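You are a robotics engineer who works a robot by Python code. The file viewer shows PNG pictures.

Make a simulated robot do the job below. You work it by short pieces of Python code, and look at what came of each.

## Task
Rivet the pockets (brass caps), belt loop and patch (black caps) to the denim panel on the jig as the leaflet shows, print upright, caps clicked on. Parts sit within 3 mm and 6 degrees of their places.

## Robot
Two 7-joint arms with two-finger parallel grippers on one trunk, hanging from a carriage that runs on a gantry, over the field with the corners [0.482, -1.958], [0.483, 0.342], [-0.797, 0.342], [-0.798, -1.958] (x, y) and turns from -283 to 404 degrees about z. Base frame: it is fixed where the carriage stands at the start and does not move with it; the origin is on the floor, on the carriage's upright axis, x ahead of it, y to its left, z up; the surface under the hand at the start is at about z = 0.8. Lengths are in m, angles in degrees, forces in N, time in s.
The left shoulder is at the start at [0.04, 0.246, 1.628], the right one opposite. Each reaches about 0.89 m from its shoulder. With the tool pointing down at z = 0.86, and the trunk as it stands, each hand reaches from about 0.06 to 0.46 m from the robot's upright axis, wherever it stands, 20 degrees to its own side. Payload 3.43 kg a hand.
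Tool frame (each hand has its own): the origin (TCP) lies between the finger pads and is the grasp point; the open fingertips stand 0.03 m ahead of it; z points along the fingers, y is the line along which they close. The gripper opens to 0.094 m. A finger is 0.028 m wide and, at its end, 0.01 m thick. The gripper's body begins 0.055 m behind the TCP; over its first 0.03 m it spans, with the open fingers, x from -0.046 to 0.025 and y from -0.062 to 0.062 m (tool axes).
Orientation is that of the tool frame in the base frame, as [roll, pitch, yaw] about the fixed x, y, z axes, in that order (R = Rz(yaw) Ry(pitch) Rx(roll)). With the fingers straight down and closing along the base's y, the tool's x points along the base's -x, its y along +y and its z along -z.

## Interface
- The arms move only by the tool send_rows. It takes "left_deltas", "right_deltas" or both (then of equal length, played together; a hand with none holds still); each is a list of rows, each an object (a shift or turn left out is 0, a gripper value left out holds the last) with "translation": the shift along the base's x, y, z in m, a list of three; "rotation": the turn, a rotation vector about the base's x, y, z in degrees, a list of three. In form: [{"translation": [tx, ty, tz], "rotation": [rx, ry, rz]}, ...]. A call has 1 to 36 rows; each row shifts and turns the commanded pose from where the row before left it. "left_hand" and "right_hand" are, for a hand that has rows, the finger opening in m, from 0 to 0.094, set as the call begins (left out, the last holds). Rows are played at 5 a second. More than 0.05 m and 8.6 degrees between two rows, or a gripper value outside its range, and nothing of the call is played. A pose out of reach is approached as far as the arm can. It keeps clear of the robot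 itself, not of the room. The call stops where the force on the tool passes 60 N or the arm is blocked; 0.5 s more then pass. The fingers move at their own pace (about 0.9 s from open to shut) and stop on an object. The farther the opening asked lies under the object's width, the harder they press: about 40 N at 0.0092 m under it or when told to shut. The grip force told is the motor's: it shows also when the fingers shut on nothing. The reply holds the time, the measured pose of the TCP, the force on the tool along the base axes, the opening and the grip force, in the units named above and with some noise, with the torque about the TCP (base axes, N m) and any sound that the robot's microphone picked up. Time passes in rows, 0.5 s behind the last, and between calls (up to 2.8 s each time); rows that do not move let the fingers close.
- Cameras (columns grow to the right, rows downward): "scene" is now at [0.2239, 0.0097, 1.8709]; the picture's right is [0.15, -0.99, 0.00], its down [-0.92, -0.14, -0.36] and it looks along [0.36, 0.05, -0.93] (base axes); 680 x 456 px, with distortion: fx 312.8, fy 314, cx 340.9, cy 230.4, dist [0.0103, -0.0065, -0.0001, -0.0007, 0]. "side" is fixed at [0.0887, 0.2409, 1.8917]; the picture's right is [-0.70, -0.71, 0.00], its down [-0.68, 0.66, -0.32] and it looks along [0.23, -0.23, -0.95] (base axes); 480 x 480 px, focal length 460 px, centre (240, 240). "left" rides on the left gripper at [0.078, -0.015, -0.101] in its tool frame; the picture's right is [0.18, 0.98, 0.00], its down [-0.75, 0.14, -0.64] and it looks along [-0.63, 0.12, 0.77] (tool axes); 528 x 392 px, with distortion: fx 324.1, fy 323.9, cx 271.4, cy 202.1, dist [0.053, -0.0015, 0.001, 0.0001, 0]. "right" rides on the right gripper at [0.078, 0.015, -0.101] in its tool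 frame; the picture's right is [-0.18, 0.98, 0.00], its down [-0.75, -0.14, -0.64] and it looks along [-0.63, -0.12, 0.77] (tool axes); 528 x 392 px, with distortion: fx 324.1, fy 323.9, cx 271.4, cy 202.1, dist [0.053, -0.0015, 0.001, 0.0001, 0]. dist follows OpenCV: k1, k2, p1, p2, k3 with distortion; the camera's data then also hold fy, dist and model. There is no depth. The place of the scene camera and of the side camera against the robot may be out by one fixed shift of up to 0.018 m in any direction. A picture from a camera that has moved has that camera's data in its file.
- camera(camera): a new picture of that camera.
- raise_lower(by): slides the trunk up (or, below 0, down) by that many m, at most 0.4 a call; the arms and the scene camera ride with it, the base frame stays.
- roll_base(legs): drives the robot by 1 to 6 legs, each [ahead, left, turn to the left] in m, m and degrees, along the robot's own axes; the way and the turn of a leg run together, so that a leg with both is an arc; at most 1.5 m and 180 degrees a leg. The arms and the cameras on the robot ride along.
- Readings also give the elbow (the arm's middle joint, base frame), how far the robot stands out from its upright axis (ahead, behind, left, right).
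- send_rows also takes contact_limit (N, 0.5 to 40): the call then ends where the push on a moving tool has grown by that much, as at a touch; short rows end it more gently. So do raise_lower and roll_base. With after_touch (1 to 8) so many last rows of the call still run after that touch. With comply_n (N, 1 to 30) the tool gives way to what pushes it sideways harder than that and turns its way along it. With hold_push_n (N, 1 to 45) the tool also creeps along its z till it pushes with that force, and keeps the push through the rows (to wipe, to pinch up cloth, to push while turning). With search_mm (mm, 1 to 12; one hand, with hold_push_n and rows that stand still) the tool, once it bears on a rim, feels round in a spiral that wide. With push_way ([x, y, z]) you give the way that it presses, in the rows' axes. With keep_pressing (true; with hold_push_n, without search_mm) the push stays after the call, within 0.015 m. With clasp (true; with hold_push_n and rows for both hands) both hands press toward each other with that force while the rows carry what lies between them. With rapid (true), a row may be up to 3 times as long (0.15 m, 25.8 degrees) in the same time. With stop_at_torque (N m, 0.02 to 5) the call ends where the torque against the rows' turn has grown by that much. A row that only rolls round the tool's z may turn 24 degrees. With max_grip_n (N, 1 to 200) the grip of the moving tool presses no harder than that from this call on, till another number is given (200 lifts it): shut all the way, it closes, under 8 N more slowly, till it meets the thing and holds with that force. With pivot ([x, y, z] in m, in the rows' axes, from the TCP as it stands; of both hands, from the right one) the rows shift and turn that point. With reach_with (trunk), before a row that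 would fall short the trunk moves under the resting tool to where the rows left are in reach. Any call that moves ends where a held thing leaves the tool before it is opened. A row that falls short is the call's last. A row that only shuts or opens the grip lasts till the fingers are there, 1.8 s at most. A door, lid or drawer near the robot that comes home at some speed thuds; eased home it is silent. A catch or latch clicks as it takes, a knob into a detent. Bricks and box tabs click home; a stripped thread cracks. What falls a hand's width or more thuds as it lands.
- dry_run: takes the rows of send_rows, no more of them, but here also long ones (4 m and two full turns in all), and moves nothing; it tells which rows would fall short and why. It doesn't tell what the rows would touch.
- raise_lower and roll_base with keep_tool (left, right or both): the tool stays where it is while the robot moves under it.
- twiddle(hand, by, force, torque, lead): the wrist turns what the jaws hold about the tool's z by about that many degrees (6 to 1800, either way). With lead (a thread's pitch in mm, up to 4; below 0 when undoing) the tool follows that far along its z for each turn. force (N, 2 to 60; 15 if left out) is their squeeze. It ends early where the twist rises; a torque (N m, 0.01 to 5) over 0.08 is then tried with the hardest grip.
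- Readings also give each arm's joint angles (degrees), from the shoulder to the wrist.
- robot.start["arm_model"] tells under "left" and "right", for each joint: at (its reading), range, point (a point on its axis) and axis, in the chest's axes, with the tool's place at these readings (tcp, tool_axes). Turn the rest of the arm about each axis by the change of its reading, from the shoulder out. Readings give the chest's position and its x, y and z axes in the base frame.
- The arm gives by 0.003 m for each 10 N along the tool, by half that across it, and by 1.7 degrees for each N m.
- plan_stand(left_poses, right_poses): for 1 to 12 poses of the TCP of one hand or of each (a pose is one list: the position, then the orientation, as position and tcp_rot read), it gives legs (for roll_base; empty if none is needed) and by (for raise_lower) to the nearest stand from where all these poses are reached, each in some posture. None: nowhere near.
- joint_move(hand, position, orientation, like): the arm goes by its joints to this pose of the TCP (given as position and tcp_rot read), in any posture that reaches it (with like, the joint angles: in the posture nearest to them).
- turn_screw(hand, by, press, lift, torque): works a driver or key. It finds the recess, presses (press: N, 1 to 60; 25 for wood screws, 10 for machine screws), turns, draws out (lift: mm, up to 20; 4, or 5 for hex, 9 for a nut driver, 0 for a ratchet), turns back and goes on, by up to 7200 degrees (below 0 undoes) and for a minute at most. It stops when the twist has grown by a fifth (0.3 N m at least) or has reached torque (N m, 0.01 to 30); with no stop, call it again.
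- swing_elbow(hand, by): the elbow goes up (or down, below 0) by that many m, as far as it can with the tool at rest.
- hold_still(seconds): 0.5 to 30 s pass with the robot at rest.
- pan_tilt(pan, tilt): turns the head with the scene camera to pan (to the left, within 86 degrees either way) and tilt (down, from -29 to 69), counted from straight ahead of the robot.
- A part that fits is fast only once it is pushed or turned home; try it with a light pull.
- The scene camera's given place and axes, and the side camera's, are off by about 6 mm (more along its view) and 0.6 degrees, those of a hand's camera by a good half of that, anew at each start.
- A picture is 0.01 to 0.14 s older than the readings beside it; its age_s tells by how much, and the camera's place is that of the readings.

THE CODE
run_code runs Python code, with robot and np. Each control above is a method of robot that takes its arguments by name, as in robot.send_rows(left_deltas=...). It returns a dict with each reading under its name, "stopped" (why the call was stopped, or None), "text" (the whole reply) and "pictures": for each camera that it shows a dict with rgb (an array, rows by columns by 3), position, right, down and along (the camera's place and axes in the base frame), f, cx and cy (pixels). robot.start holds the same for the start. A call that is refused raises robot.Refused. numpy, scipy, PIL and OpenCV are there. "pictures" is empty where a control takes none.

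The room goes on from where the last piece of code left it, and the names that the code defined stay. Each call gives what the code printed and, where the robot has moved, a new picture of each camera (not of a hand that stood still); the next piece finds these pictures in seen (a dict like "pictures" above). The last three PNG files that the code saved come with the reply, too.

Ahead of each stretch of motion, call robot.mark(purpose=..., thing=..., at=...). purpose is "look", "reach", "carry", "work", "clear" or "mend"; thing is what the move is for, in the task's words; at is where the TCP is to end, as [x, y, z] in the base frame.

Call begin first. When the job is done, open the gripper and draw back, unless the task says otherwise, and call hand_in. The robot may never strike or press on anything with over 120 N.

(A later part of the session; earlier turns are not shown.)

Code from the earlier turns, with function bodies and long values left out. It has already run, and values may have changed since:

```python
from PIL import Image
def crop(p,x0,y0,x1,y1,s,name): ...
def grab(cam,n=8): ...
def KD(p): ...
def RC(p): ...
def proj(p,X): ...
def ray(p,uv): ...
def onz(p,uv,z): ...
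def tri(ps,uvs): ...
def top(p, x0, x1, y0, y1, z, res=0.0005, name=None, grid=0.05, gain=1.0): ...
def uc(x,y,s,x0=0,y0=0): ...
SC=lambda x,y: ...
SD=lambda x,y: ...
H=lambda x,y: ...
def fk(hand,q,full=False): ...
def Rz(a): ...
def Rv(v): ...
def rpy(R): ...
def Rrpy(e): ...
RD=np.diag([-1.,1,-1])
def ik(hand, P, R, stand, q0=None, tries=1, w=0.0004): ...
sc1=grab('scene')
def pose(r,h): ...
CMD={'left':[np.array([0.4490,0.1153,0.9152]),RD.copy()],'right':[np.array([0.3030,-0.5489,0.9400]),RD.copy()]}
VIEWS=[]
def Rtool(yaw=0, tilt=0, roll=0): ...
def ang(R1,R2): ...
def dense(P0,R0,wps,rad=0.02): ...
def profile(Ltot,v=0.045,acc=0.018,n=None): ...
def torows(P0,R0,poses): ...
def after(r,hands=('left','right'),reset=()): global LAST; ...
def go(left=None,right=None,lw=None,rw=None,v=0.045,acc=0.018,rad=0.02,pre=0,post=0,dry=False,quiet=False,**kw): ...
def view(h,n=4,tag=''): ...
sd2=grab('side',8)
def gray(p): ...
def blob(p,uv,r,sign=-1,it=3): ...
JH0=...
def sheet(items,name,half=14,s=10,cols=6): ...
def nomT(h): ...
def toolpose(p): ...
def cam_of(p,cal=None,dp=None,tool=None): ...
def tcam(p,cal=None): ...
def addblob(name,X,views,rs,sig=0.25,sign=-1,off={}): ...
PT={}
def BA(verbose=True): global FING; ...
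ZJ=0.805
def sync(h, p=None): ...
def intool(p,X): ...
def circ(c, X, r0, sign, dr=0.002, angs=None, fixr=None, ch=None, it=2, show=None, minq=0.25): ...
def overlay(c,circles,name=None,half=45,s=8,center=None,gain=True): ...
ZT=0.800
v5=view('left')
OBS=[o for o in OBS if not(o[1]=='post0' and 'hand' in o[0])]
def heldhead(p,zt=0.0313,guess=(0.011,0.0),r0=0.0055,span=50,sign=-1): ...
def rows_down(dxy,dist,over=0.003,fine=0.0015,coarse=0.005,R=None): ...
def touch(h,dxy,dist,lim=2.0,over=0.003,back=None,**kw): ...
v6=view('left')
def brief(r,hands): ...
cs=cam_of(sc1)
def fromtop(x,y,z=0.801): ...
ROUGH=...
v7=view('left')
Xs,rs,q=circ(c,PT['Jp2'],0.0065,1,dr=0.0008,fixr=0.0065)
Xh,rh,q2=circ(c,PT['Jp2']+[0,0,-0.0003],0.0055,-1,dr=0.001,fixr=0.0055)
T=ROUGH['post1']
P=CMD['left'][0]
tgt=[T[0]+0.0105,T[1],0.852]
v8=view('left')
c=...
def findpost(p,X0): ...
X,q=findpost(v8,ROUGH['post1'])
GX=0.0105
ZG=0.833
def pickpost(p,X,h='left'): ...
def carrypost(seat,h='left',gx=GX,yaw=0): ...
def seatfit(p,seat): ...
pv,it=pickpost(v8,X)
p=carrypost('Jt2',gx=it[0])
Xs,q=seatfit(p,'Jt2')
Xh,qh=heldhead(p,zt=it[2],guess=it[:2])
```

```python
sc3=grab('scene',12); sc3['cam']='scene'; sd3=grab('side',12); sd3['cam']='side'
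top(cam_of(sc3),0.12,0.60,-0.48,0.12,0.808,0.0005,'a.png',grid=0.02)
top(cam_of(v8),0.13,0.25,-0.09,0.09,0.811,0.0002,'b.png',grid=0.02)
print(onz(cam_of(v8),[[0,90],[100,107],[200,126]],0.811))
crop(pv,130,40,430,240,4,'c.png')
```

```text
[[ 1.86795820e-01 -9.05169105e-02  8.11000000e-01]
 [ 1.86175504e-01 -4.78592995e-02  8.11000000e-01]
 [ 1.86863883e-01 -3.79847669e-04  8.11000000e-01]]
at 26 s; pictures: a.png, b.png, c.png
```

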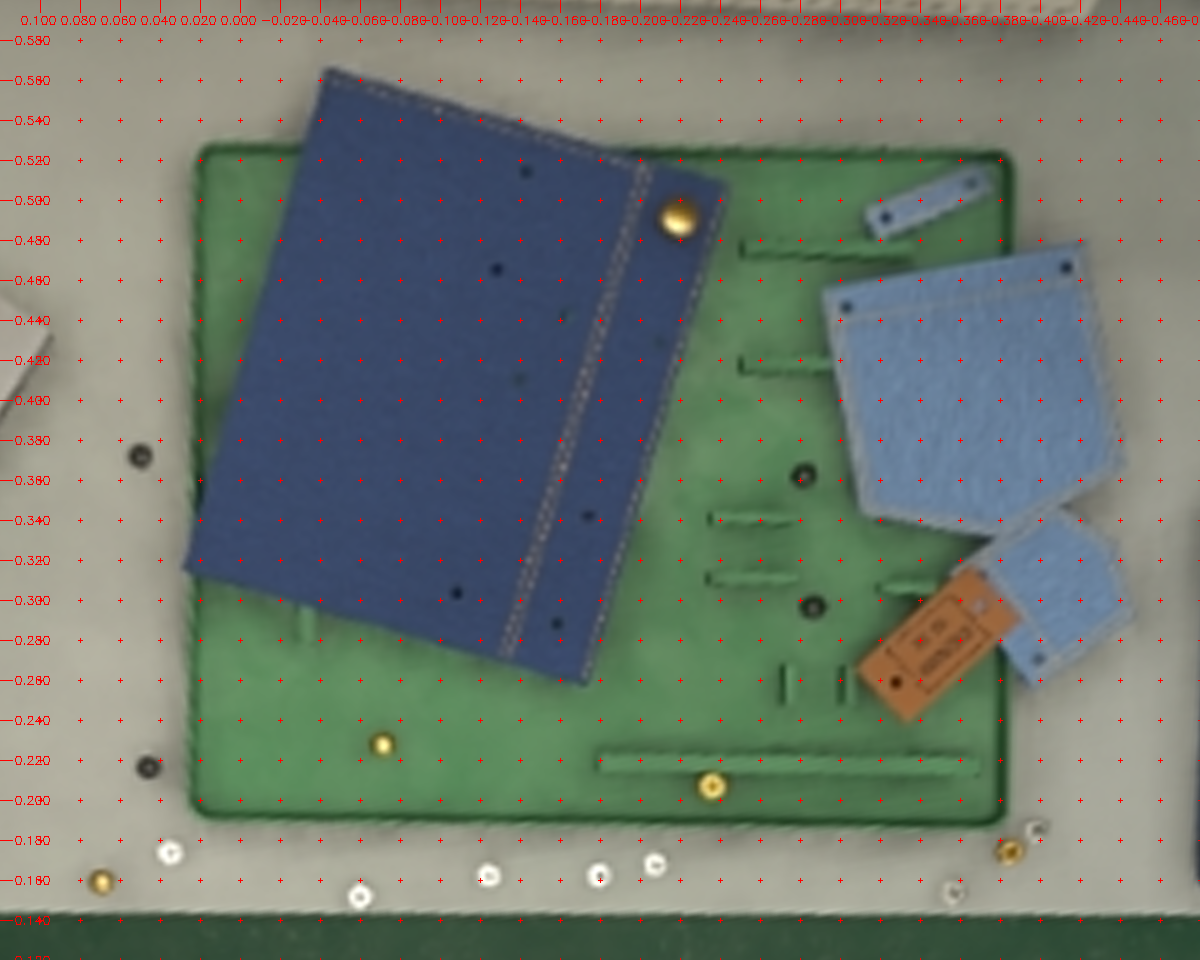

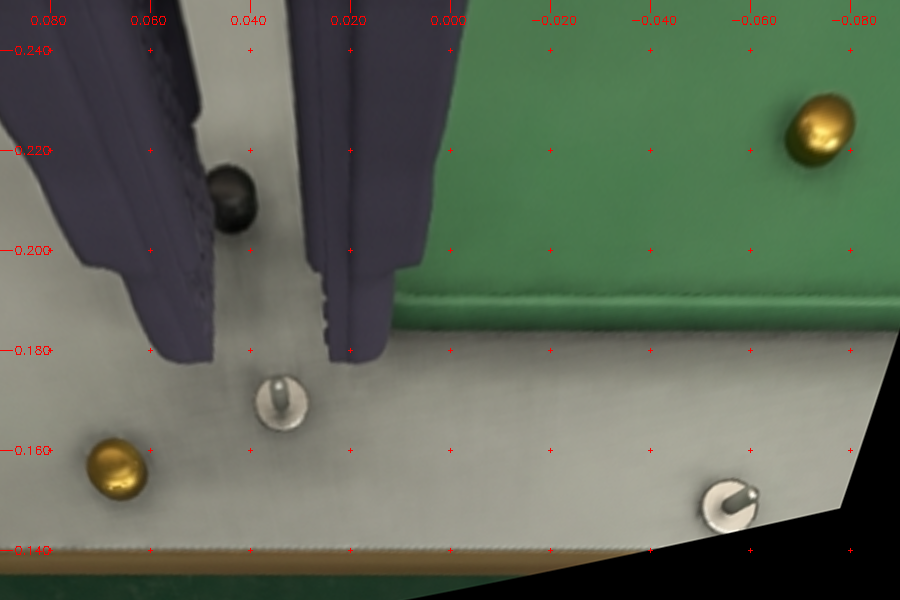

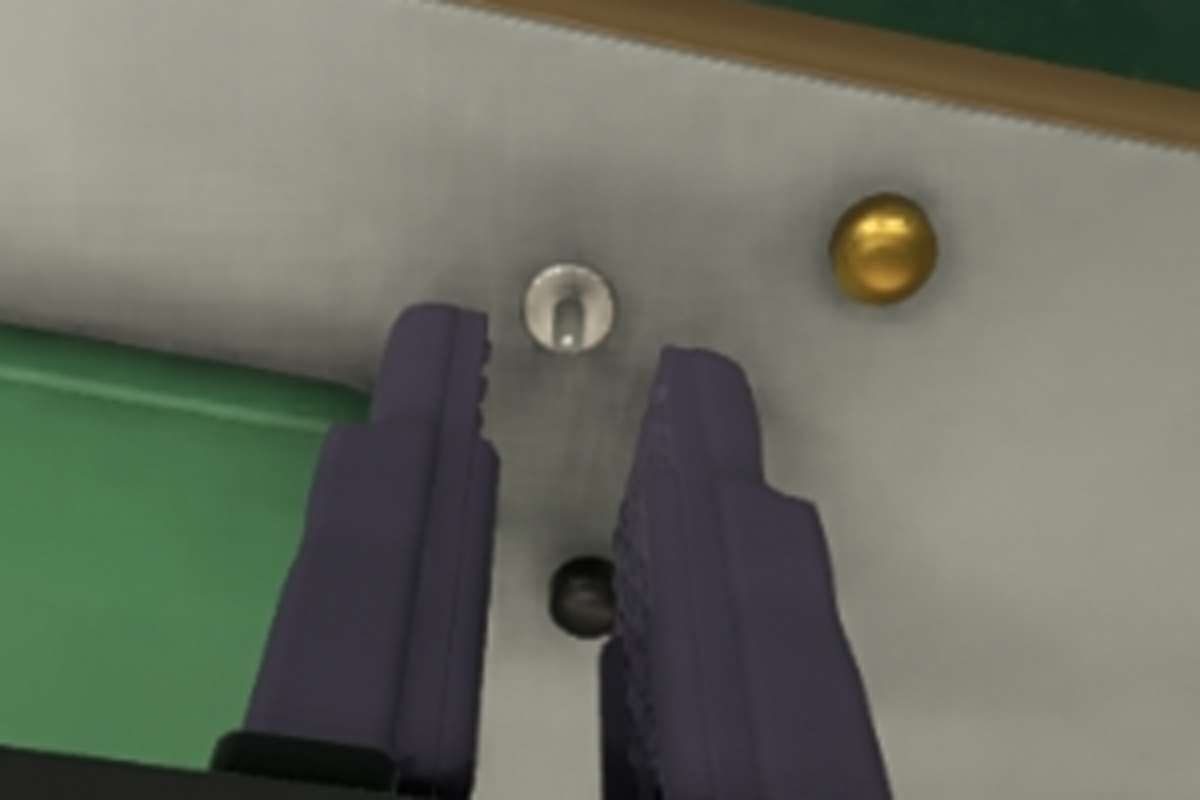

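```python
def rrect(c,hx,hy,a,r,n=200):
    P=[]
    for sx,sy,a0 in ((1,1,0),(-1,1,90),(-1,-1,180),(1,-1,270)):
        for t in np.radians(a0+np.linspace(0,90,6)): P.append([sx*(hx-r)+r*np.cos(t),sy*(hy-r)+r*np.sin(t)])
    P=np.array(P+[P[0]]); Q=[]
    for i in range(len(P)-1):
        k=int(np.linalg.norm(P[i+1]-P[i])/0.001)+1; Q+=list(P[i]+(P[i+1]-P[i])*np.arange(k)[:,None]/k)
    return np.array(Q)@Rz(a)[:2,:2].T+c
def disc(c,r): a=np.radians(np.arange(0,360,15)); return np.array(c[:2])+r*np.c_[np.cos(a),np.sin(a)]
cs=cam_of(sd2)
def sdtop(x,y,z): return onz(cs,proj(sd2,[x,y,0.805])[0],z)[0]
print([np.round(sdtop(*a,0.818),4) for a in ((0.3805,0.455),(0.353,0.411),(0.287,0.308),(0.2585,0.265),(0.306,0.2025),(0.358,0.169))])
UA=np.degrees(np.arctan2(*(PT['Jp2']-PT['Jp1'])[1::-1])); print('u angle',UA)
OB={'tray':rrect([0.3575,-0.181],0.170,0.2055,-0.5,0.008)}
for i,(a,b) in enumerate((((0.3805,0.455),(0.353,0.411)),((0.287,0.308),(0.2585,0.265)),((0.306,0.2025),(0.358,0.169)))):
    A,B=sdtop(*a,0.818),sdtop(*b,0.818); d=B-A
    OB['fence%d'%i]=rrect((A+B)[:2]/2,np.linalg.norm(d)/2+.001,0.005,np.degrees(np.arctan2(d[1],d[0])),0.001)
for k in ('post1','post2','post3','post4','post5','br0'): OB[k]=disc(ROUGH[k],0.0063)
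OB['blk1']=disc(PT['blk1'],0.0063); OB['blk0']=disc(PT['blk0'],0.0063); OB['Jp2']=disc(PT['Jp2'],0.002)
def clear(X,yaw,w,gx,skip=()):
    R=Rtool(yaw); c=np.array(X[:2])-(R@[gx,0,0])[:2]; best=(1,None)
    for k,P in OB.items():
        if k in skip: continue
        L=(P-c)@R[:2,:2]; dx=np.abs(L[:,0])-0.0145; dy=np.abs(L[:,1])-(w/2+0.011)
        d=np.where((dx>0)|(dy>0),np.hypot(np.maximum(dx,0),np.maximum(dy,0)),np.maximum(dx,dy)).min()
        if d<best[0]: best=(d,k)
    return best
for k in ('post1','post2','post3','post4','post5'):
    print(k,[(y,round(clear(ROUGH[k],y,0.011,GX,(k,))[0]*1000,1)) for y in range(-120,121,20)])
for k in JH0:
    print(k,[(y,round(clear(PT['J'+k],y,0.012,GX,('J'+k,))[0]*1000,1)) for y in range(-120,121,20)])
class Halt(Exception): pass
def guard(r,h,lim=3.5):
    if r['stopped'] or np.linalg.norm(r[h+'_wrist_force'])>lim: brief(r,[h]); raise Halt('unexpected stop or force')
def reachpost(k,yaw,h='left',purpose='reach',pre=0,z0=None):
    T=ROUGH[k]; P=CMD[h][0]; R=Rtool(yaw); e=T-R@[GX,0,0]; tgt=[float(e[0]),float(e[1]),0.854]
    wps=[(np.r_[P[:2],0.880],None),([e[0],e[1],0.880],R),(tgt,R)]
    d=go(**{h:wps},rad=0.03,dry=True)
    if 'every row is in reach' not in d: raise Halt(d)
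    robot.mark(purpose=purpose,thing="rivet post",at=tgt)
    r=go(**{h:wps,h[0]+'w':0.011},rad=0.03,pre=pre); guard(r,h)
    p=view(h); sync(h,p); X,q=findpost(p,T); print(k,np.round(X,4),round(q,2),np.round(intool(p,X),4)); 
    return p,X,q
def findpost(p,X0,span=115):
    c=cam_of(p); X0=np.array([X0[0],X0[1],ZT+0.0008]); a0=np.degrees(np.arctan2(c['R'][1,0],c['R'][0,0])); best=None
    for dx in (-.003,0,.003):
        for dy in (-.003,0,.003):
            X,rr,q=circ(c,X0+[dx,dy,0],0.0055,-1,dr=0.0022,fixr=0.00547,angs=a0+np.arange(-span,span+1,10))
            if best is None or q>best[1]: best=(X,q)
    X,rr,q=circ(c,best[0],0.0055,-1,dr=0.001,fixr=0.00547,angs=a0+np.arange(-span,span+1,5)); return X,q
p,X,q=reachpost('post1',50,purpose='mend')
overlay(cam_of(p),[(X,.00547)],'a.png',half=60,s=7)
```

```text
[array([0.3724, 0.4414, 0.818 ]), array([0.3457, 0.3986, 0.818 ]), array([0.2815, 0.2981, 0.818 ]), array([0.2538, 0.2562, 0.818 ]), array([0.3001, 0.1953, 0.818 ]), array([0.3509, 0.1627, 0.818 ])]
u angle 57.301952174711644
post1 [(-120, np.float64(4.7)), (-100, np.float64(2.0)), (-80, np.float64(-4.0)), (-60, np.float64(-5.9)), (-40, np.float64(-3.8)), (-20, np.float64(-4.8)), (0, np.float64(-5.8)), (20, np.float64(-0.4)), (40, np.float64(3.9)), (60, np.float64(4.7)), (80, np.float64(1.0)), (100, np.float64(5.0)), (120, np.float64(5.5))]
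post2 [(-120, np.float64(20.8)), (-100, np.float64(20.2)), (-80, np.float64(16.4)), (-60, np.float64(10.3)), (-40, np.float64(7.4)), (-20, np.float64(8.1)), (0, np.float64(12.0)), (20, np.float64(8.0)), (40, np.float64(7.4)), (60, np.float64(10.5)), (80, np.float64(16.8)), (100, np.float64(20.2)), (120, np.float64(20.9))]
post3 [(-120, np.float64(9.7)), (-100, np.float64(9.1)), (-80, np.float64(5.2)), (-60, np.float64(-0.6)), (-40, np.float64(-2.5)), (-20, np.float64(-2.2)), (0, np.float64(0.9)), (20, np.float64(-2.3)), (40, np.float64(-2.5)), (60, np.float64(-0.4)), (80, np.float64(5.6)), (100, np.float64(9.0)), (120, np.float64(9.8))]
post4 [(-120, np.float64(-4.1)), (-100, np.float64(-4.3)), (-80, np.float64(-2.6)), (-60, np.float64(-4.3)), (-40, np.float64(-4.1)), (-20, np.float64(-2.7)), (0, np.float64(0.2)), (20, np.float64(-2.8)), (40, np.float64(-2.8)), (60, np.float64(-0.7)), (80, np.float64(4.9)), (100, np.float64(8.4)), (120, np.float64(9.1))]
post5 [(-120, np.float64(3.8)), (-100, np.float64(3.1)), (-80, np.float64(-0.6)), (-60, np.float64(-4.9)), (-40, np.float64(-6.9)), (-20, np.float64(-7.1)), (0, np.float64(-5.0)), (20, np.float64(-7.0)), (40, np.float64(-6.6)), (60, np.float64(-4.8)), (80, np.float64(-4.3)), (100, np.float64(-2.6)), (120, np.float64(-4.3))]
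c1 [(-120, np.float64(-1.3)), (-100, np.float64(-4.0)), (-80, np.float64(-3.6)), (-60, np.float64(-1.4)), (-40, np.float64(4.3)), (-20, np.float64(6.9)), (0, np.float64(7.9)), (20, np.float64(10.9)), (40, np.float64(15.5)), (60, np.float64(19.5)), (80, np.float64(14.1)), (100, np.float64(9.9)), (120, np.float64(7.4))]
c2 [(-120, np.float64(48.7)), (-100, np.float64(44.9)), (-80, np.float64(44.6)), (-60, np.float64(48.0)), (-40, np.float64(54.5)), (-20, np.float64(57.1)), (0, np.float64(58.1)), (20, np.float64(61.1)), (40, np.float64(65.7)), (60, np.float64(69.7)), (80, np.float64(64.3)), (100, np.float64(60.1)), (120, np.float64(57.6))]
l2 [(-120, np.float64(45.1)), (-100, np.float64(46.1)), (-80, np.float64(46.8)), (-60, np.float64(50.2)), (-40, np.float64(55.3)), (-20, np.float64(59.4)), (0, np.float64(56.2)), (20, np.float64(50.9)), (40, np.float64(47.2)), (60, np.float64(46.0)), (80, np.float64(45.8)), (100, np.float64(39.1)), (120, np.float64(33.7))]
l1 [(-120, np.float64(-2.7)), (-100, np.float64(1.5)), (-80, np.float64(3.4)), (-60, np.float64(3.1)), (-40, np.float64(7.4)), (-20, np.float64(12.7)), (0, np.float64(15.8)), (20, np.float64(16.4)), (40, np.float64(14.4)), (60, np.float64(10.0)), (80, np.float64(4.6)), (100, np.float64(3.4)), (120, np.float64(2.8))]
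p1 [(-120, np.float64(65.3)), (-100, np.float64(72.8)), (-80, np.float64(74.5)), (-60, np.float64(75.1)), (-40, np.float64(78.2)), (-20, np.float64(83.0)), (0, np.float64(80.8)), (20, np.float64(77.6)), (40, np.float64(76.3)), (60, np.float64(71.0)), (80, np.float64(70.4)), (100, np.float64(74.0)), (120, np.float64(66.7))]
t1 [(-120, np.float64(10.3)), (-100, np.float64(15.3)), (-80, np.float64(20.3)), (-60, np.float64(22.2)), (-40, np.float64(20.9)), (-20, np.float64(16.1)), (0, np.float64(11.1)), (20, np.float64(8.8)), (40, np.float64(9.0)), (60, np.float64(5.7)), (80, np.float64(-1.2)), (100, np.float64(-0.7)), (120, np.float64(1.2))]
t2 [(-120, np.float64(6.9)), (-100, np.float64(6.8)), (-80, np.float64(8.7)), (-60, np.float64(12.5)), (-40, np.float64(17.7)), (-20, np.float64(18.2)), (0, np.float64(13.0)), (20, np.float64(8.3)), (40, np.float64(6.7)), (60, np.float64(6.8)), (80, np.float64(2.8)), (100, np.float64(-3.6)), (120, np.float64(-4.4))]
p2 [(-120, np.float64(58.9)), (-100, np.float64(58.8)), (-80, np.float64(60.8)), (-60, np.float64(64.6)), (-40, np.float64(69.7)), (-20, np.float64(69.1)), (0, np.float64(63.8)), (20, np.float64(60.2)), (40, np.float64(58.7)), (60, np.float64(58.8)), (80, np.float64(51.7)), (100, np.float64(46.7)), (120, np.float64(46.0))]
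left t 29.0 pos [0.1816, 0.0421, 0.8548] rot [179.6, 0.3, -130.3] F [-0.2, 0.1, 0.0] T [-0.01, -0.03, 0.0] w 0.0111 g 0.1 q [-13  19 -59 108  28 -86  83]
post1 [0.1727 0.0336 0.8008] 0.89 [ 0.0128 -0.      0.0536]
at 29 s; pictures: scene, left, side, a.png
```

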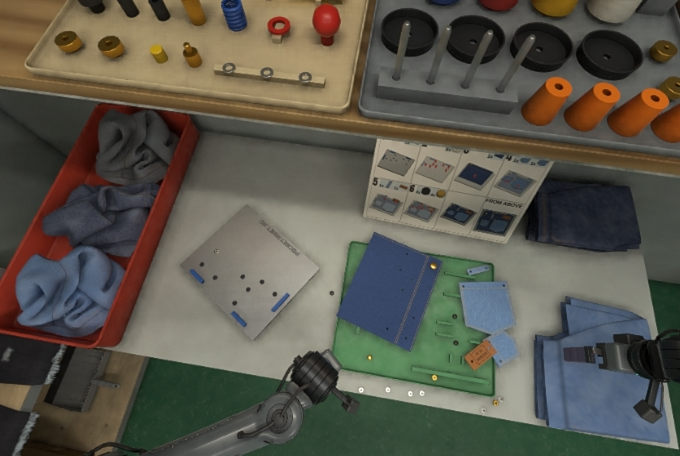

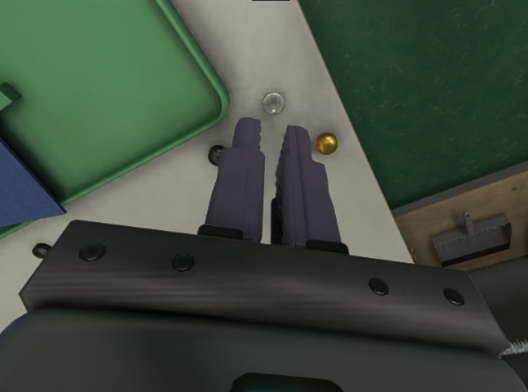

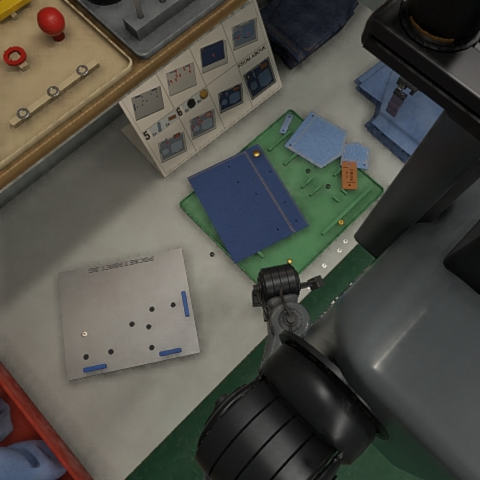

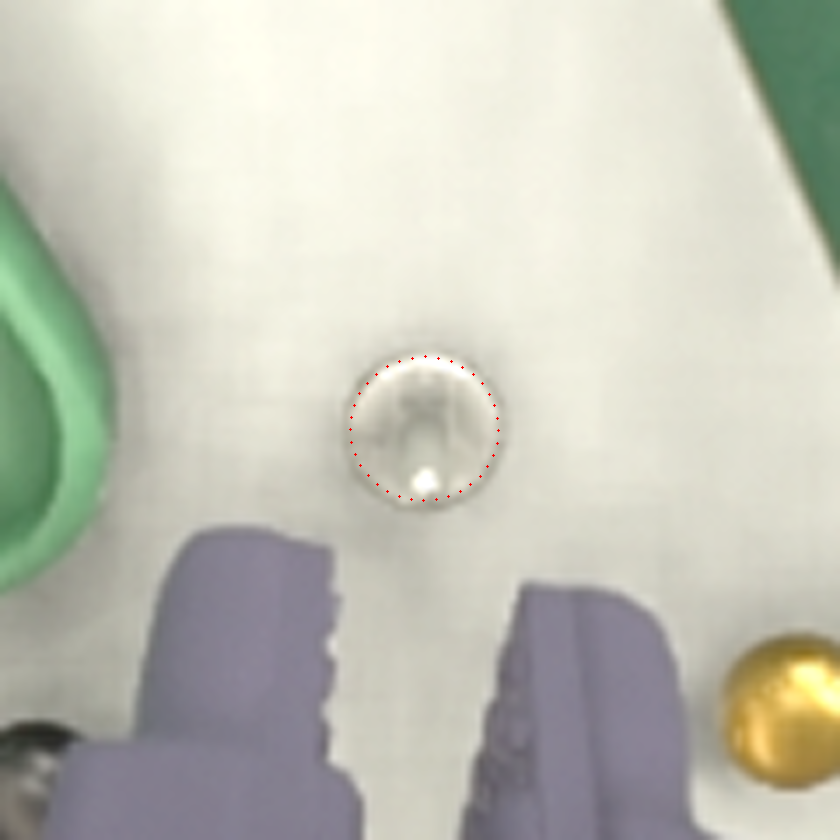

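```python
def pickpost(p,X,h='left'):
    c=cam_of(p); R=CMD[h][1]; tgt=np.array([X[0],X[1],ZG])-R@[GX,0,0]; tgt[2]=ZG
    d=tgt-c['P']; P=CMD[h][0]
    r=go(**{h:[(P+[d[0],d[1],d[2]*0.4],R),(P+d,R)]},v=0.005,acc=0.005,rad=0.004,quiet=True,contact_limit=3.0); guard(r,h)
    pv=view(h); sync(h,pv); Xn,q=findpost(pv,X,span=70); it=intool(pv,Xn); print('before grip',np.round(it,4),round(q,2))
    if q<0.4 or abs(it[1])>0.002 or not 0.006<it[0]<0.0125 or not 0.0308<it[2]<0.0345: raise Halt('post not where expected')
    r=go(**{h:[],h[0]+'w':0.0},pre=1,max_grip_n=15,quiet=True); guard(r,h); print('grip',r[h+'_gripper_width'],r[h+'_grasp_force'],r['time_s'])
    if not 0.0012<r[h+'_gripper_width']<0.0045: raise Halt('bad grip')
    return pv,it
def carrypost(seat,h='left',gx=GX,yaw=0):
    T=PT[seat]; R=Rtool(yaw); P=CMD[h][0]; e=T-R@[gx,0,0]
    robot.mark(purpose="carry",thing="rivet post to its jig seat",at=[float(e[0]),float(e[1]),0.842])
    r=go(**{h:[(np.r_[P[:2],0.880],None),([e[0],e[1],0.882],R),([e[0],e[1],0.862],R)]},rad=0.03); guard(r,h)
    p=view(h); sync(h,p); return p
def seatcheck(p,seat,it,name='a.png'):
    Xs,q=seatfit(p,seat); Xh,qh=heldhead(p,zt=it[2],guess=it[:2]); print('seat',np.round(Xs-PT[seat],4),round(q,2),'held',np.round(Xh,4),round(qh,2),'seat in tool',np.round(intool(p,Xs),4))
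    overlay(tcam(p),[(Xh,0.0055),(intool(p,Xs),0.0065)],name,half=30,s=10); return Xs,q,Xh,qh
vp1=p
pv,it=pickpost(p,X)
p=carrypost('Jt2',gx=it[0],yaw=10)
Xs,q,Xh,qh=seatcheck(p,'Jt2',it)
Image.fromarray(np.hstack([overlay(cam_of(v),[],center=proj(cam_of(v),PT[k])[0],half=20,s=10) for v,k in ((vp1,'blk0'),(pv,'blk0'),(vp1,'blk1'))])).save('b.png')
```

```text
before grip [ 0.0098 -0.001   0.0314] 0.69
grip 0.0026 26.1 31.5
left t 34.7 pos [0.4032, 0.4228, 0.8611] rot [-179.9, 0.0, -169.9] F [-0.7, 0.4, 0.5] T [0.01, 0.01, 0.04] w 0.0027 g 16.9 q [  2   1  27  86  -7 -89 -10]
seat [-0.0005 -0.0003  0.    ] 0.87 held [0.01   0.0001 0.0314] 1.0 seat in tool [ 0.0105 -0.0014  0.0495]
at 35 s; pictures: scene, left, side, a.png, b.png
```

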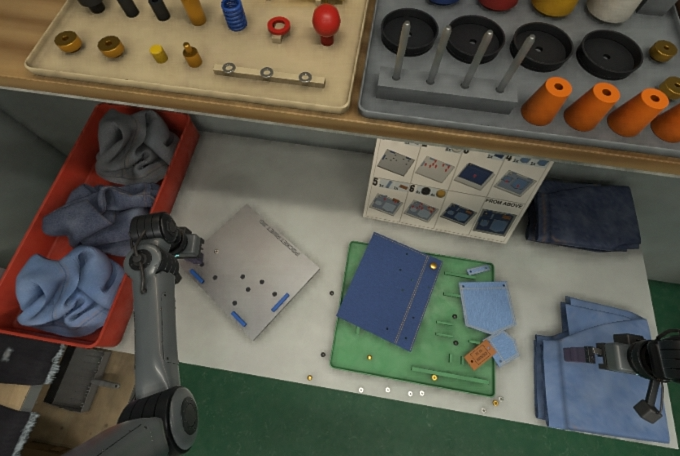

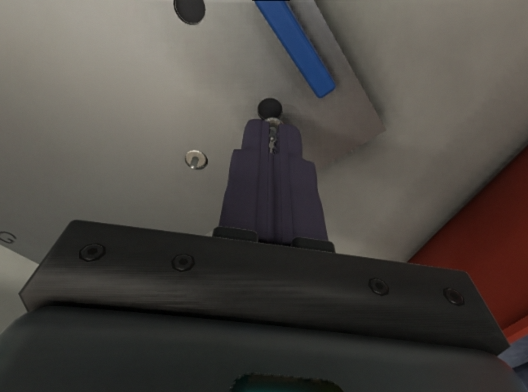

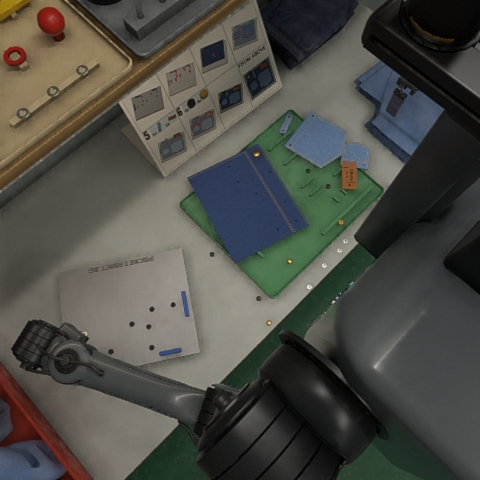

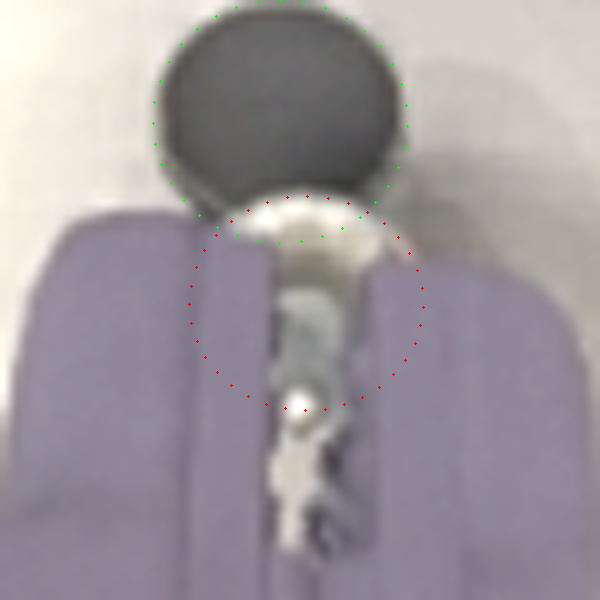

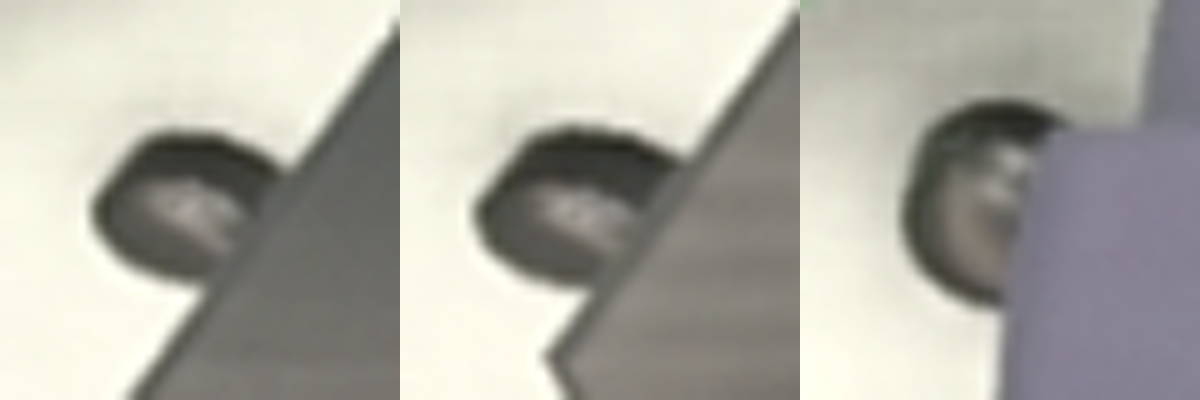

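```python
def setpost(p,seat,Xs,Xh,it,h='left'):
    c=cam_of(p); held=np.array([(Xh[0]+it[0])/2,0.0,it[2]+0.0008]); d=Xs-(c['P']+c['R']@held)
    r=touch(h,d[:2],-d[2]+0.0012)
    pv=view(h); sync(h,pv); c=cam_of(pv); a0=np.degrees(np.arctan2(c['R'][1,0],c['R'][0,0]))
    Hh=c['P']+c['R']@held
    X,rr,q=circ(c,np.r_[Hh[:2],ZJ],0.0065,1,dr=0.001,angs=a0+np.arange(-55,56,4),fixr=0.0065)
    print('head bottom z - jig top %.4f'%(Hh[2]-ZJ),'ring - head',np.round((X-Hh)[:2],4),round(q,2))
    return pv
pv=setpost(p,'Jt2',Xs,Xh,it)
overlay(tcam(pv),[],'a.png',center=(273,124),half=20,s=15)
```

```text
left t 36.7 pos [0.4023, 0.4214, 0.8446] rot [180.0, 0.0, -169.8] F [-0.1, 0.3, 0.5] T [-0.03, 0.01, 0.01] w 0.0027 g 16.7 q [  2   2  27  83  -7 -86 -10]
STOPPED stopped in row 8 (left hand): the force on the tool changed by as much as was asked; the commanded pose now li
head bottom z - jig top 0.0008 ring - head [0.0002 0.0004] 1.0
at 37 s; pictures: scene, left, side, a.png
```

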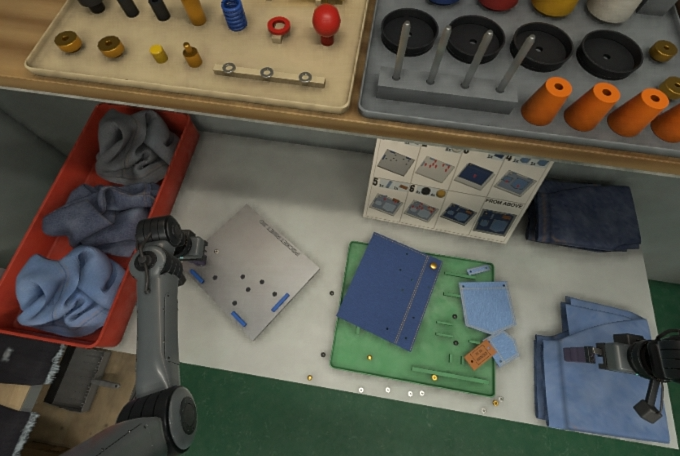

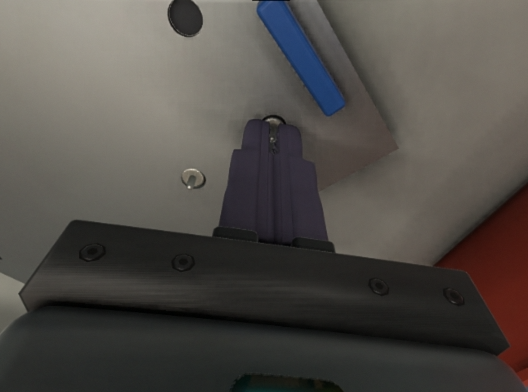

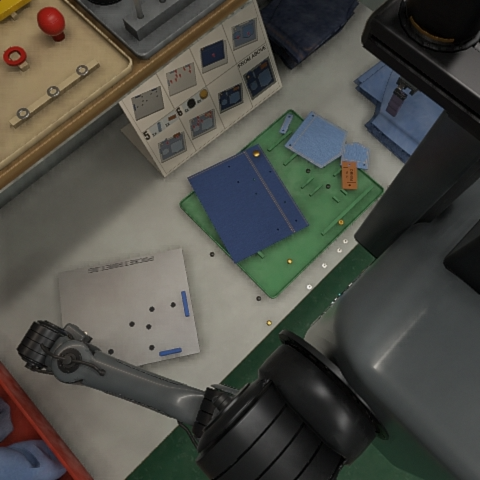

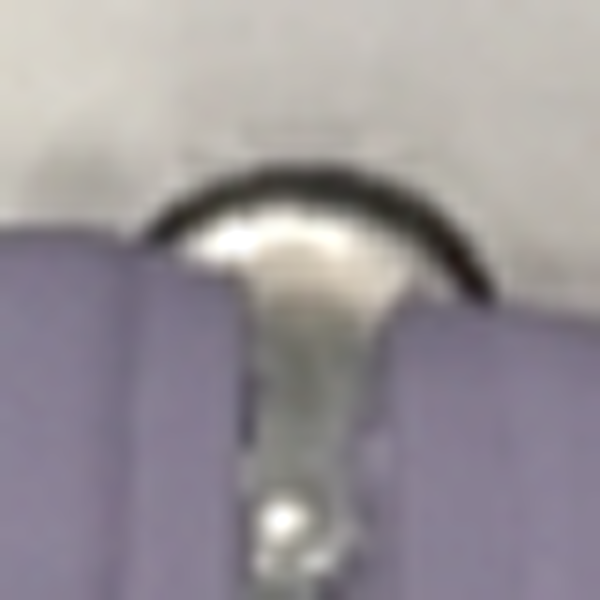

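```python
def letgo(seat,h='left',name='a.png'):
    robot.mark(purpose="clear",thing="rivet post in its seat",at=list(map(float,CMD[h][0])))
    r=go(**{h:[],h[0]+'w':0.014},pre=1,quiet=True); p=view(h); sync(h,p); print('t',r['time_s'],r[h+'_position'],r[h+'_gripper_width'])
    OB[seat]=disc(PT[seat],0.002)
    return p,overlay(tcam(p),[],name,center=(273,128),half=20,s=15)
p7,im=letgo('Jt2')
Image.fromarray(np.hstack([im,overlay(tcam(v7),[],center=(273,128),half=20,s=15)])).save('a.png')
```

```text
t 37.5 [0.4023, 0.4213, 0.8445] 0.0137
at 38 s; pictures: scene, left, side, a.png
```

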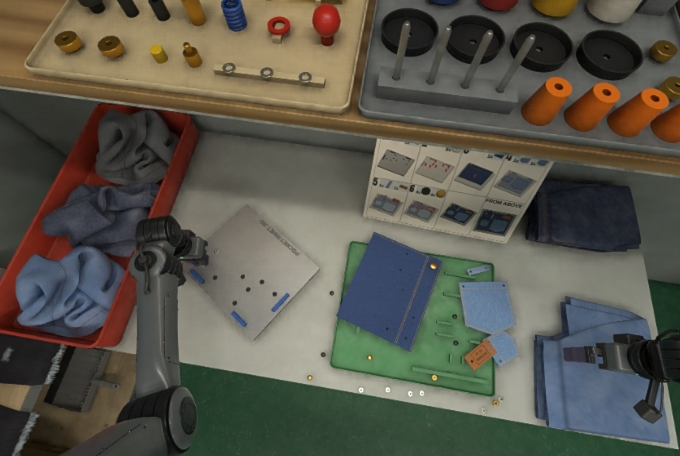

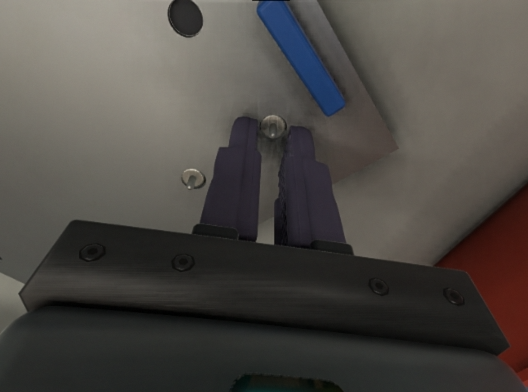

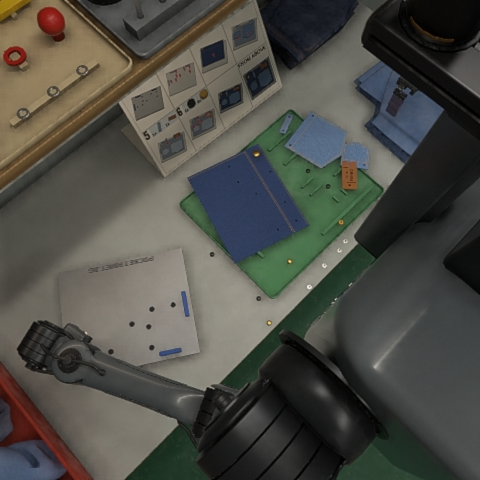

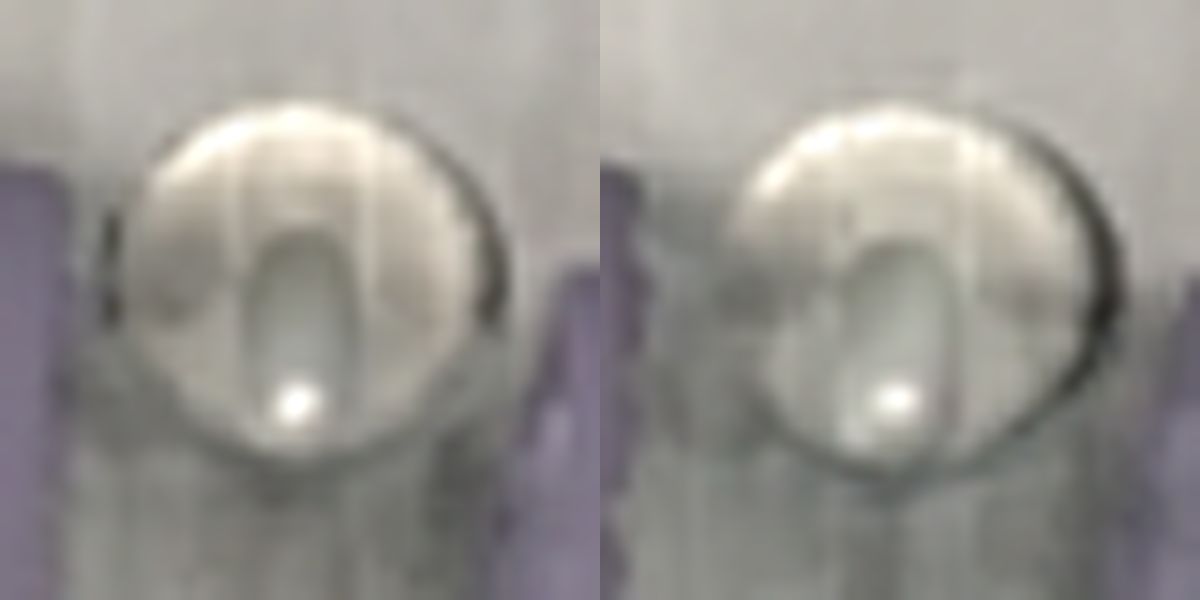

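```python
del OB['post1']
def setpost(p,seat,Xs,Xh,it,h='left'):
    c=cam_of(p); hx=(Xh[0]+it[0])/2 if abs(Xh[0]-it[0])<0.0008 else Xh[0]-0.0002
    held=np.array([hx-0.0004,0.0,it[2]+0.0008]); d=Xs-(c['P']+c['R']@held)
    r=touch(h,d[:2],-d[2]+0.0012)
    pv=view(h); sync(h,pv); c=cam_of(pv); a0=np.degrees(np.arctan2(c['R'][1,0],c['R'][0,0]))
    Hh=c['P']+c['R']@held
    X,rr,q=circ(c,np.r_[Hh[:2],ZJ],0.0065,1,dr=0.001,angs=a0+np.arange(-55,56,4),fixr=0.0065)
    e=c['R'].T@(X-Hh); print('head bottom z - jig top %.4f'%(Hh[2]-ZJ),'ring - head (tool)',np.round(e[:2],4),round(q,2))
    return pv,e,q
def cycle(k,yaw,seat,yaw2):
    print('clearance',clear(ROUGH[k],yaw,0.011,GX,(k,)),clear(PT[seat],yaw2,0.014,GX,(seat,)))
    p,X,q=reachpost(k,yaw)
    if q<0.6: raise Halt('post not found')
    pv,it=pickpost(p,X); del OB[k]
    p=carrypost(seat,gx=it[0],yaw=yaw2)
    Xs,q,Xh,qh=seatcheck(p,seat,it,None)
    globals().update(p=p,Xs=Xs,Xh=Xh,it=it)
    if q<0.6 or qh<0.5 or abs(Xh[1])>0.001: raise Halt('seat or head not clear')
    pv,e,q=setpost(p,seat,Xs,Xh,it)
    im1=overlay(tcam(pv),[],center=(273,128),half=20,s=15); Image.fromarray(im1).save('a.png')
    if q<0.6 or np.linalg.norm(e[:2])>0.0012: raise Halt('not centred')
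    p7,im2=letgo(seat); Image.fromarray(np.hstack([im1,im2])).save('a.png')
cycle('post2',0,'Jc1',15)
```

```text
clearance (np.float64(0.012013751973955862), 'tray') (np.float64(0.009288144328946117), 'fence2')
left t 41.2 pos [0.1603, -0.0601, 0.853] rot [179.9, -0.3, -179.9] F [-0.6, 0.2, -0.4] T [0.02, -0.01, 0.03] w 0.0108 g 0.0 q [ -4   9 -70  98  11 -88  60]
post2 [ 0.1502 -0.0608  0.8008] 1.0 [ 0.0096 -0.0012  0.0523]
before grip [0.0125 0.0003 0.034 ] 0.97
Traceback (most recent call last):
  File "code26", line 25, in <module>
    cycle('post2',0,'Jc1',15)
    ~~~~~^^^^^^^^^^^^^^^^^^^^
  File "code26", line 16, in cycle
    pv,it=pickpost(p,X); del OB[k]
          ~~~~~~~~^^^^^
  File "code23", line 7, in pickpost
    if q<0.4 or abs(it[1])>0.002 or not 0.006<it[0]<0.0125 or not 0.0308<it[2]<0.0345: raise Halt('post not where expected')
                                                                                       ^^^^^^^^^^^^^^^^^^^^^^^^^^^^^^^^^^^^^
Halt: post not where expected
at 43 s; pictures: scene, left, side
```

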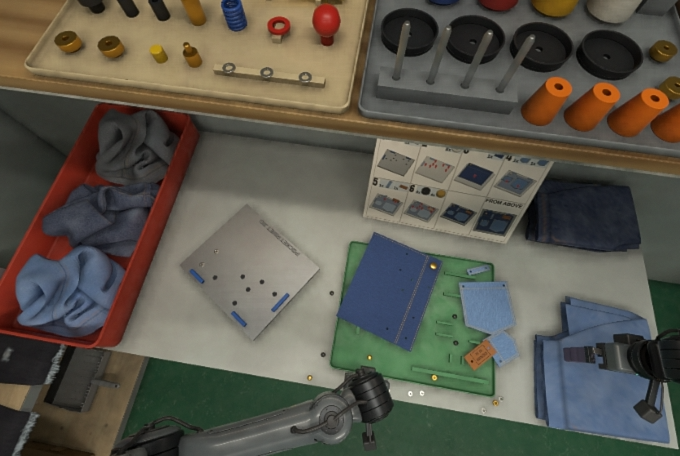

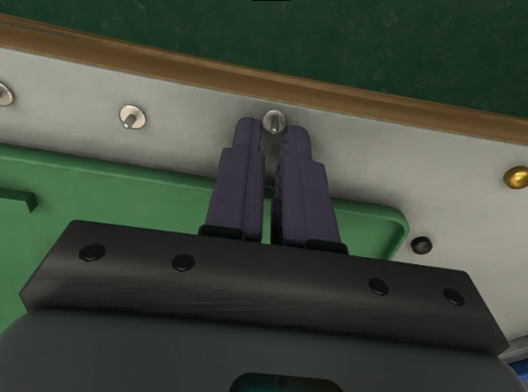

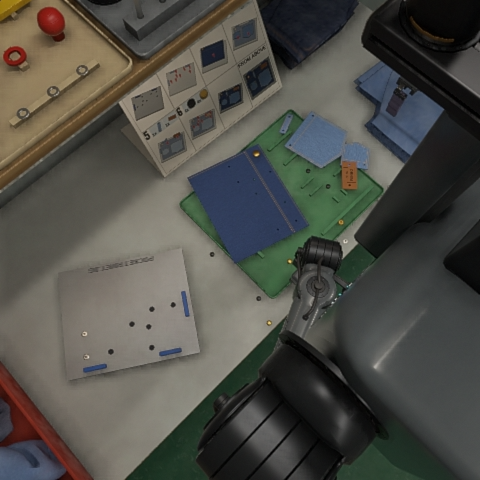

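```python
def trimgrip(X,h='left',pv=None):
    for k in range(3):
        pv=VIEWS[-1] if pv is None else pv
        Xn,q=findpost(pv,X,span=70); it=intool(pv,Xn); print('before grip',np.round(it,4),round(q,2))
        if q<0.4: raise Halt('post not found')
        if abs(it[1])<0.0016 and 0.008<it[0]<0.0119 and 0.0308<it[2]<0.0336: break
        if k==2: raise Halt('cannot trim')
        d=CMD[h][1]@(it-[GX,0,ZG-ZT-0.0008]); r=go(**{h:[(CMD[h][0]+d,None)]},quiet=True); guard(r,h); pv=view(h); sync(h,pv)
    r=go(**{h:[],h[0]+'w':0.0},pre=1,max_grip_n=15,quiet=True); guard(r,h); print('grip',r[h+'_gripper_width'],r[h+'_grasp_force'],r['time_s'])
    if not 0.0012<r[h+'_gripper_width']<0.0045: raise Halt('bad grip')
    return pv,it
def pickpost(p,X,h='left'):
    c=cam_of(p); R=CMD[h][1]; tgt=np.array([X[0],X[1],ZG])-R@[GX,0,0]; tgt[2]=ZG
    d=tgt-c['P']; P=CMD[h][0]
    r=go(**{h:[(P+[d[0],d[1],d[2]*0.4],R),(P+d,R)]},v=0.005,acc=0.005,rad=0.004,quiet=True,contact_limit=3.0); guard(r,h)
    pv=view(h); sync(h,pv); return trimgrip(X,h,pv)
def finish(seat,yaw2,it):
    p=carrypost(seat,gx=it[0],yaw=yaw2)
    Xs,q,Xh,qh=seatcheck(p,seat,it,None)
    globals().update(p=p,Xs=Xs,Xh=Xh,it=it)
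    if q<0.6 or qh<0.5 or abs(Xh[1])>0.001: raise Halt('seat or head not clear')
    pv,e,q=setpost(p,seat,Xs,Xh,it)
    im1=overlay(tcam(pv),[],center=(273,128),half=20,s=15); Image.fromarray(im1).save('a.png')
    if q<0.6 or np.linalg.norm(e[:2])>0.0012: raise Halt('not centred')
    p7,im2=letgo(seat); Image.fromarray(np.hstack([im1,im2])).save('a.png')
def cycle(k,yaw,seat,yaw2):
    print('clearance',clear(ROUGH[k],yaw,0.011,GX,(k,)),clear(PT[seat],yaw2,0.014,GX,(seat,)))
    p,X,q=reachpost(k,yaw)
    if q<0.6: raise Halt('post not found')
    pv,it=pickpost(p,X); del OB[k]
    finish(seat,yaw2,it)
vtray=VIEWS[-1]
pv,it=trimgrip([0.1502,-0.0608,0.8008]); del OB['post2']
finish('Jc1',15,it)
```

```text
before grip [0.0125 0.0003 0.034 ] 0.97
before grip [0.0094 0.0001 0.0323] 0.93
grip 0.0024 16.9 44.6
left t 47.4 pos [0.3552, 0.2026, 0.8635] rot [180.0, 0.2, -165.3] F [0.3, -0.1, -1.0] T [0.0, 0.0, 0.0] w 0.0024 g 17.0 q [-12   2  -8 101   4 -89  20]
seat [-0.0004  0.0001  0.    ] 1.0 held [0.0098 0.0002 0.0323] 0.73 seat in tool [0.0111 0.0009 0.0517]
left t 49.5 pos [0.3533, 0.2032, 0.843] rot [180.0, 0.2, -165.3] F [-0.4, -0.4, 0.2] T [0.02, -0.01, -0.01] w 0.0024 g 17.1 q [-12   2  -8  98   3 -86  20]
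STOPPED stopped in row 8 (left hand): the force on the tool changed by as much as was asked; the commanded pose now li
head bottom z - jig top -0.0019 ring - head (tool) [0.0002 0.    ] 0.43
Traceback (most recent call last):
  File "code27", line 35, in <module>
    finish('Jc1',15,it)
    ~~~~~~^^^^^^^^^^^^^
  File "code27", line 25, in finish
    if q<0.6 or np.linalg.norm(e[:2])>0.0012: raise Halt('not centred')
                                              ^^^^^^^^^^^^^^^^^^^^^^^^^
Halt: not centred
at 50 s; pictures: scene, left, side, a.png
```

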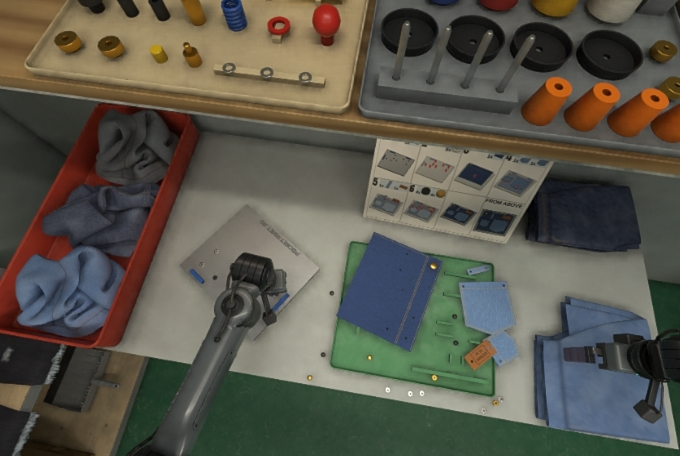

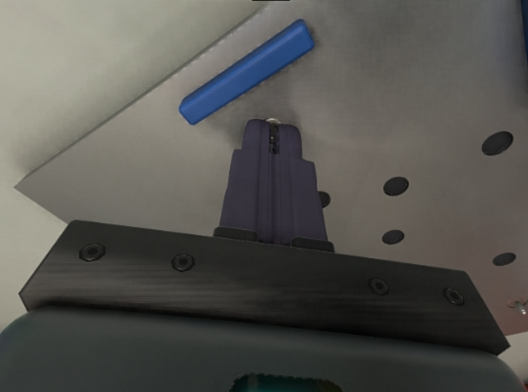

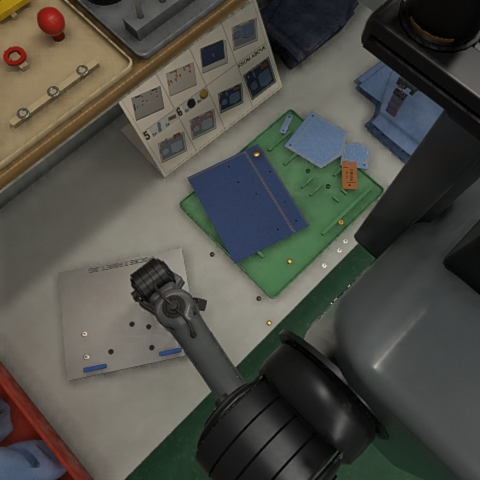

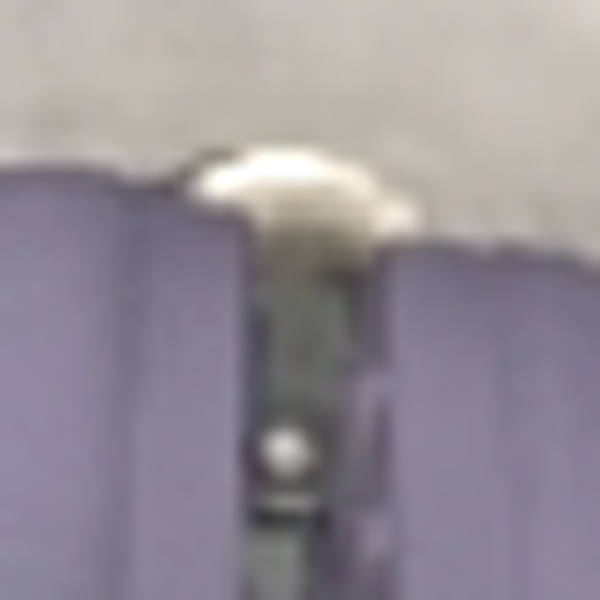

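```python
p7,im=letgo('Jc1')
c=cam_of(p7)
for n in ('Jl1','Jl2','Jp1','Jt1'):
    X,rr,q=circ(c,PT[n],0.0065,1); print(n,np.round(X-PT[n],4),round(rr,5),q)
    if q>0.8: OBS.append((p7,n,proj(c,X)[0],0.25))
```

```text
t 50.3 [0.3531, 0.2046, 0.8421] 0.0137
Jl1 [0.0001 0.0002 0.    ] 0.00651 1.0
Jl2 [0.0004 0.0001 0.    ] 0.00651 0.9833333333333333
Jp1 [ 0.0005 -0.      0.    ] 0.00643 0.9833333333333333
Jt1 [0.0005 0.0006 0.    ] 0.00648 0.9166666666666666
at 50 s; pictures: scene, left, side, a.png
```

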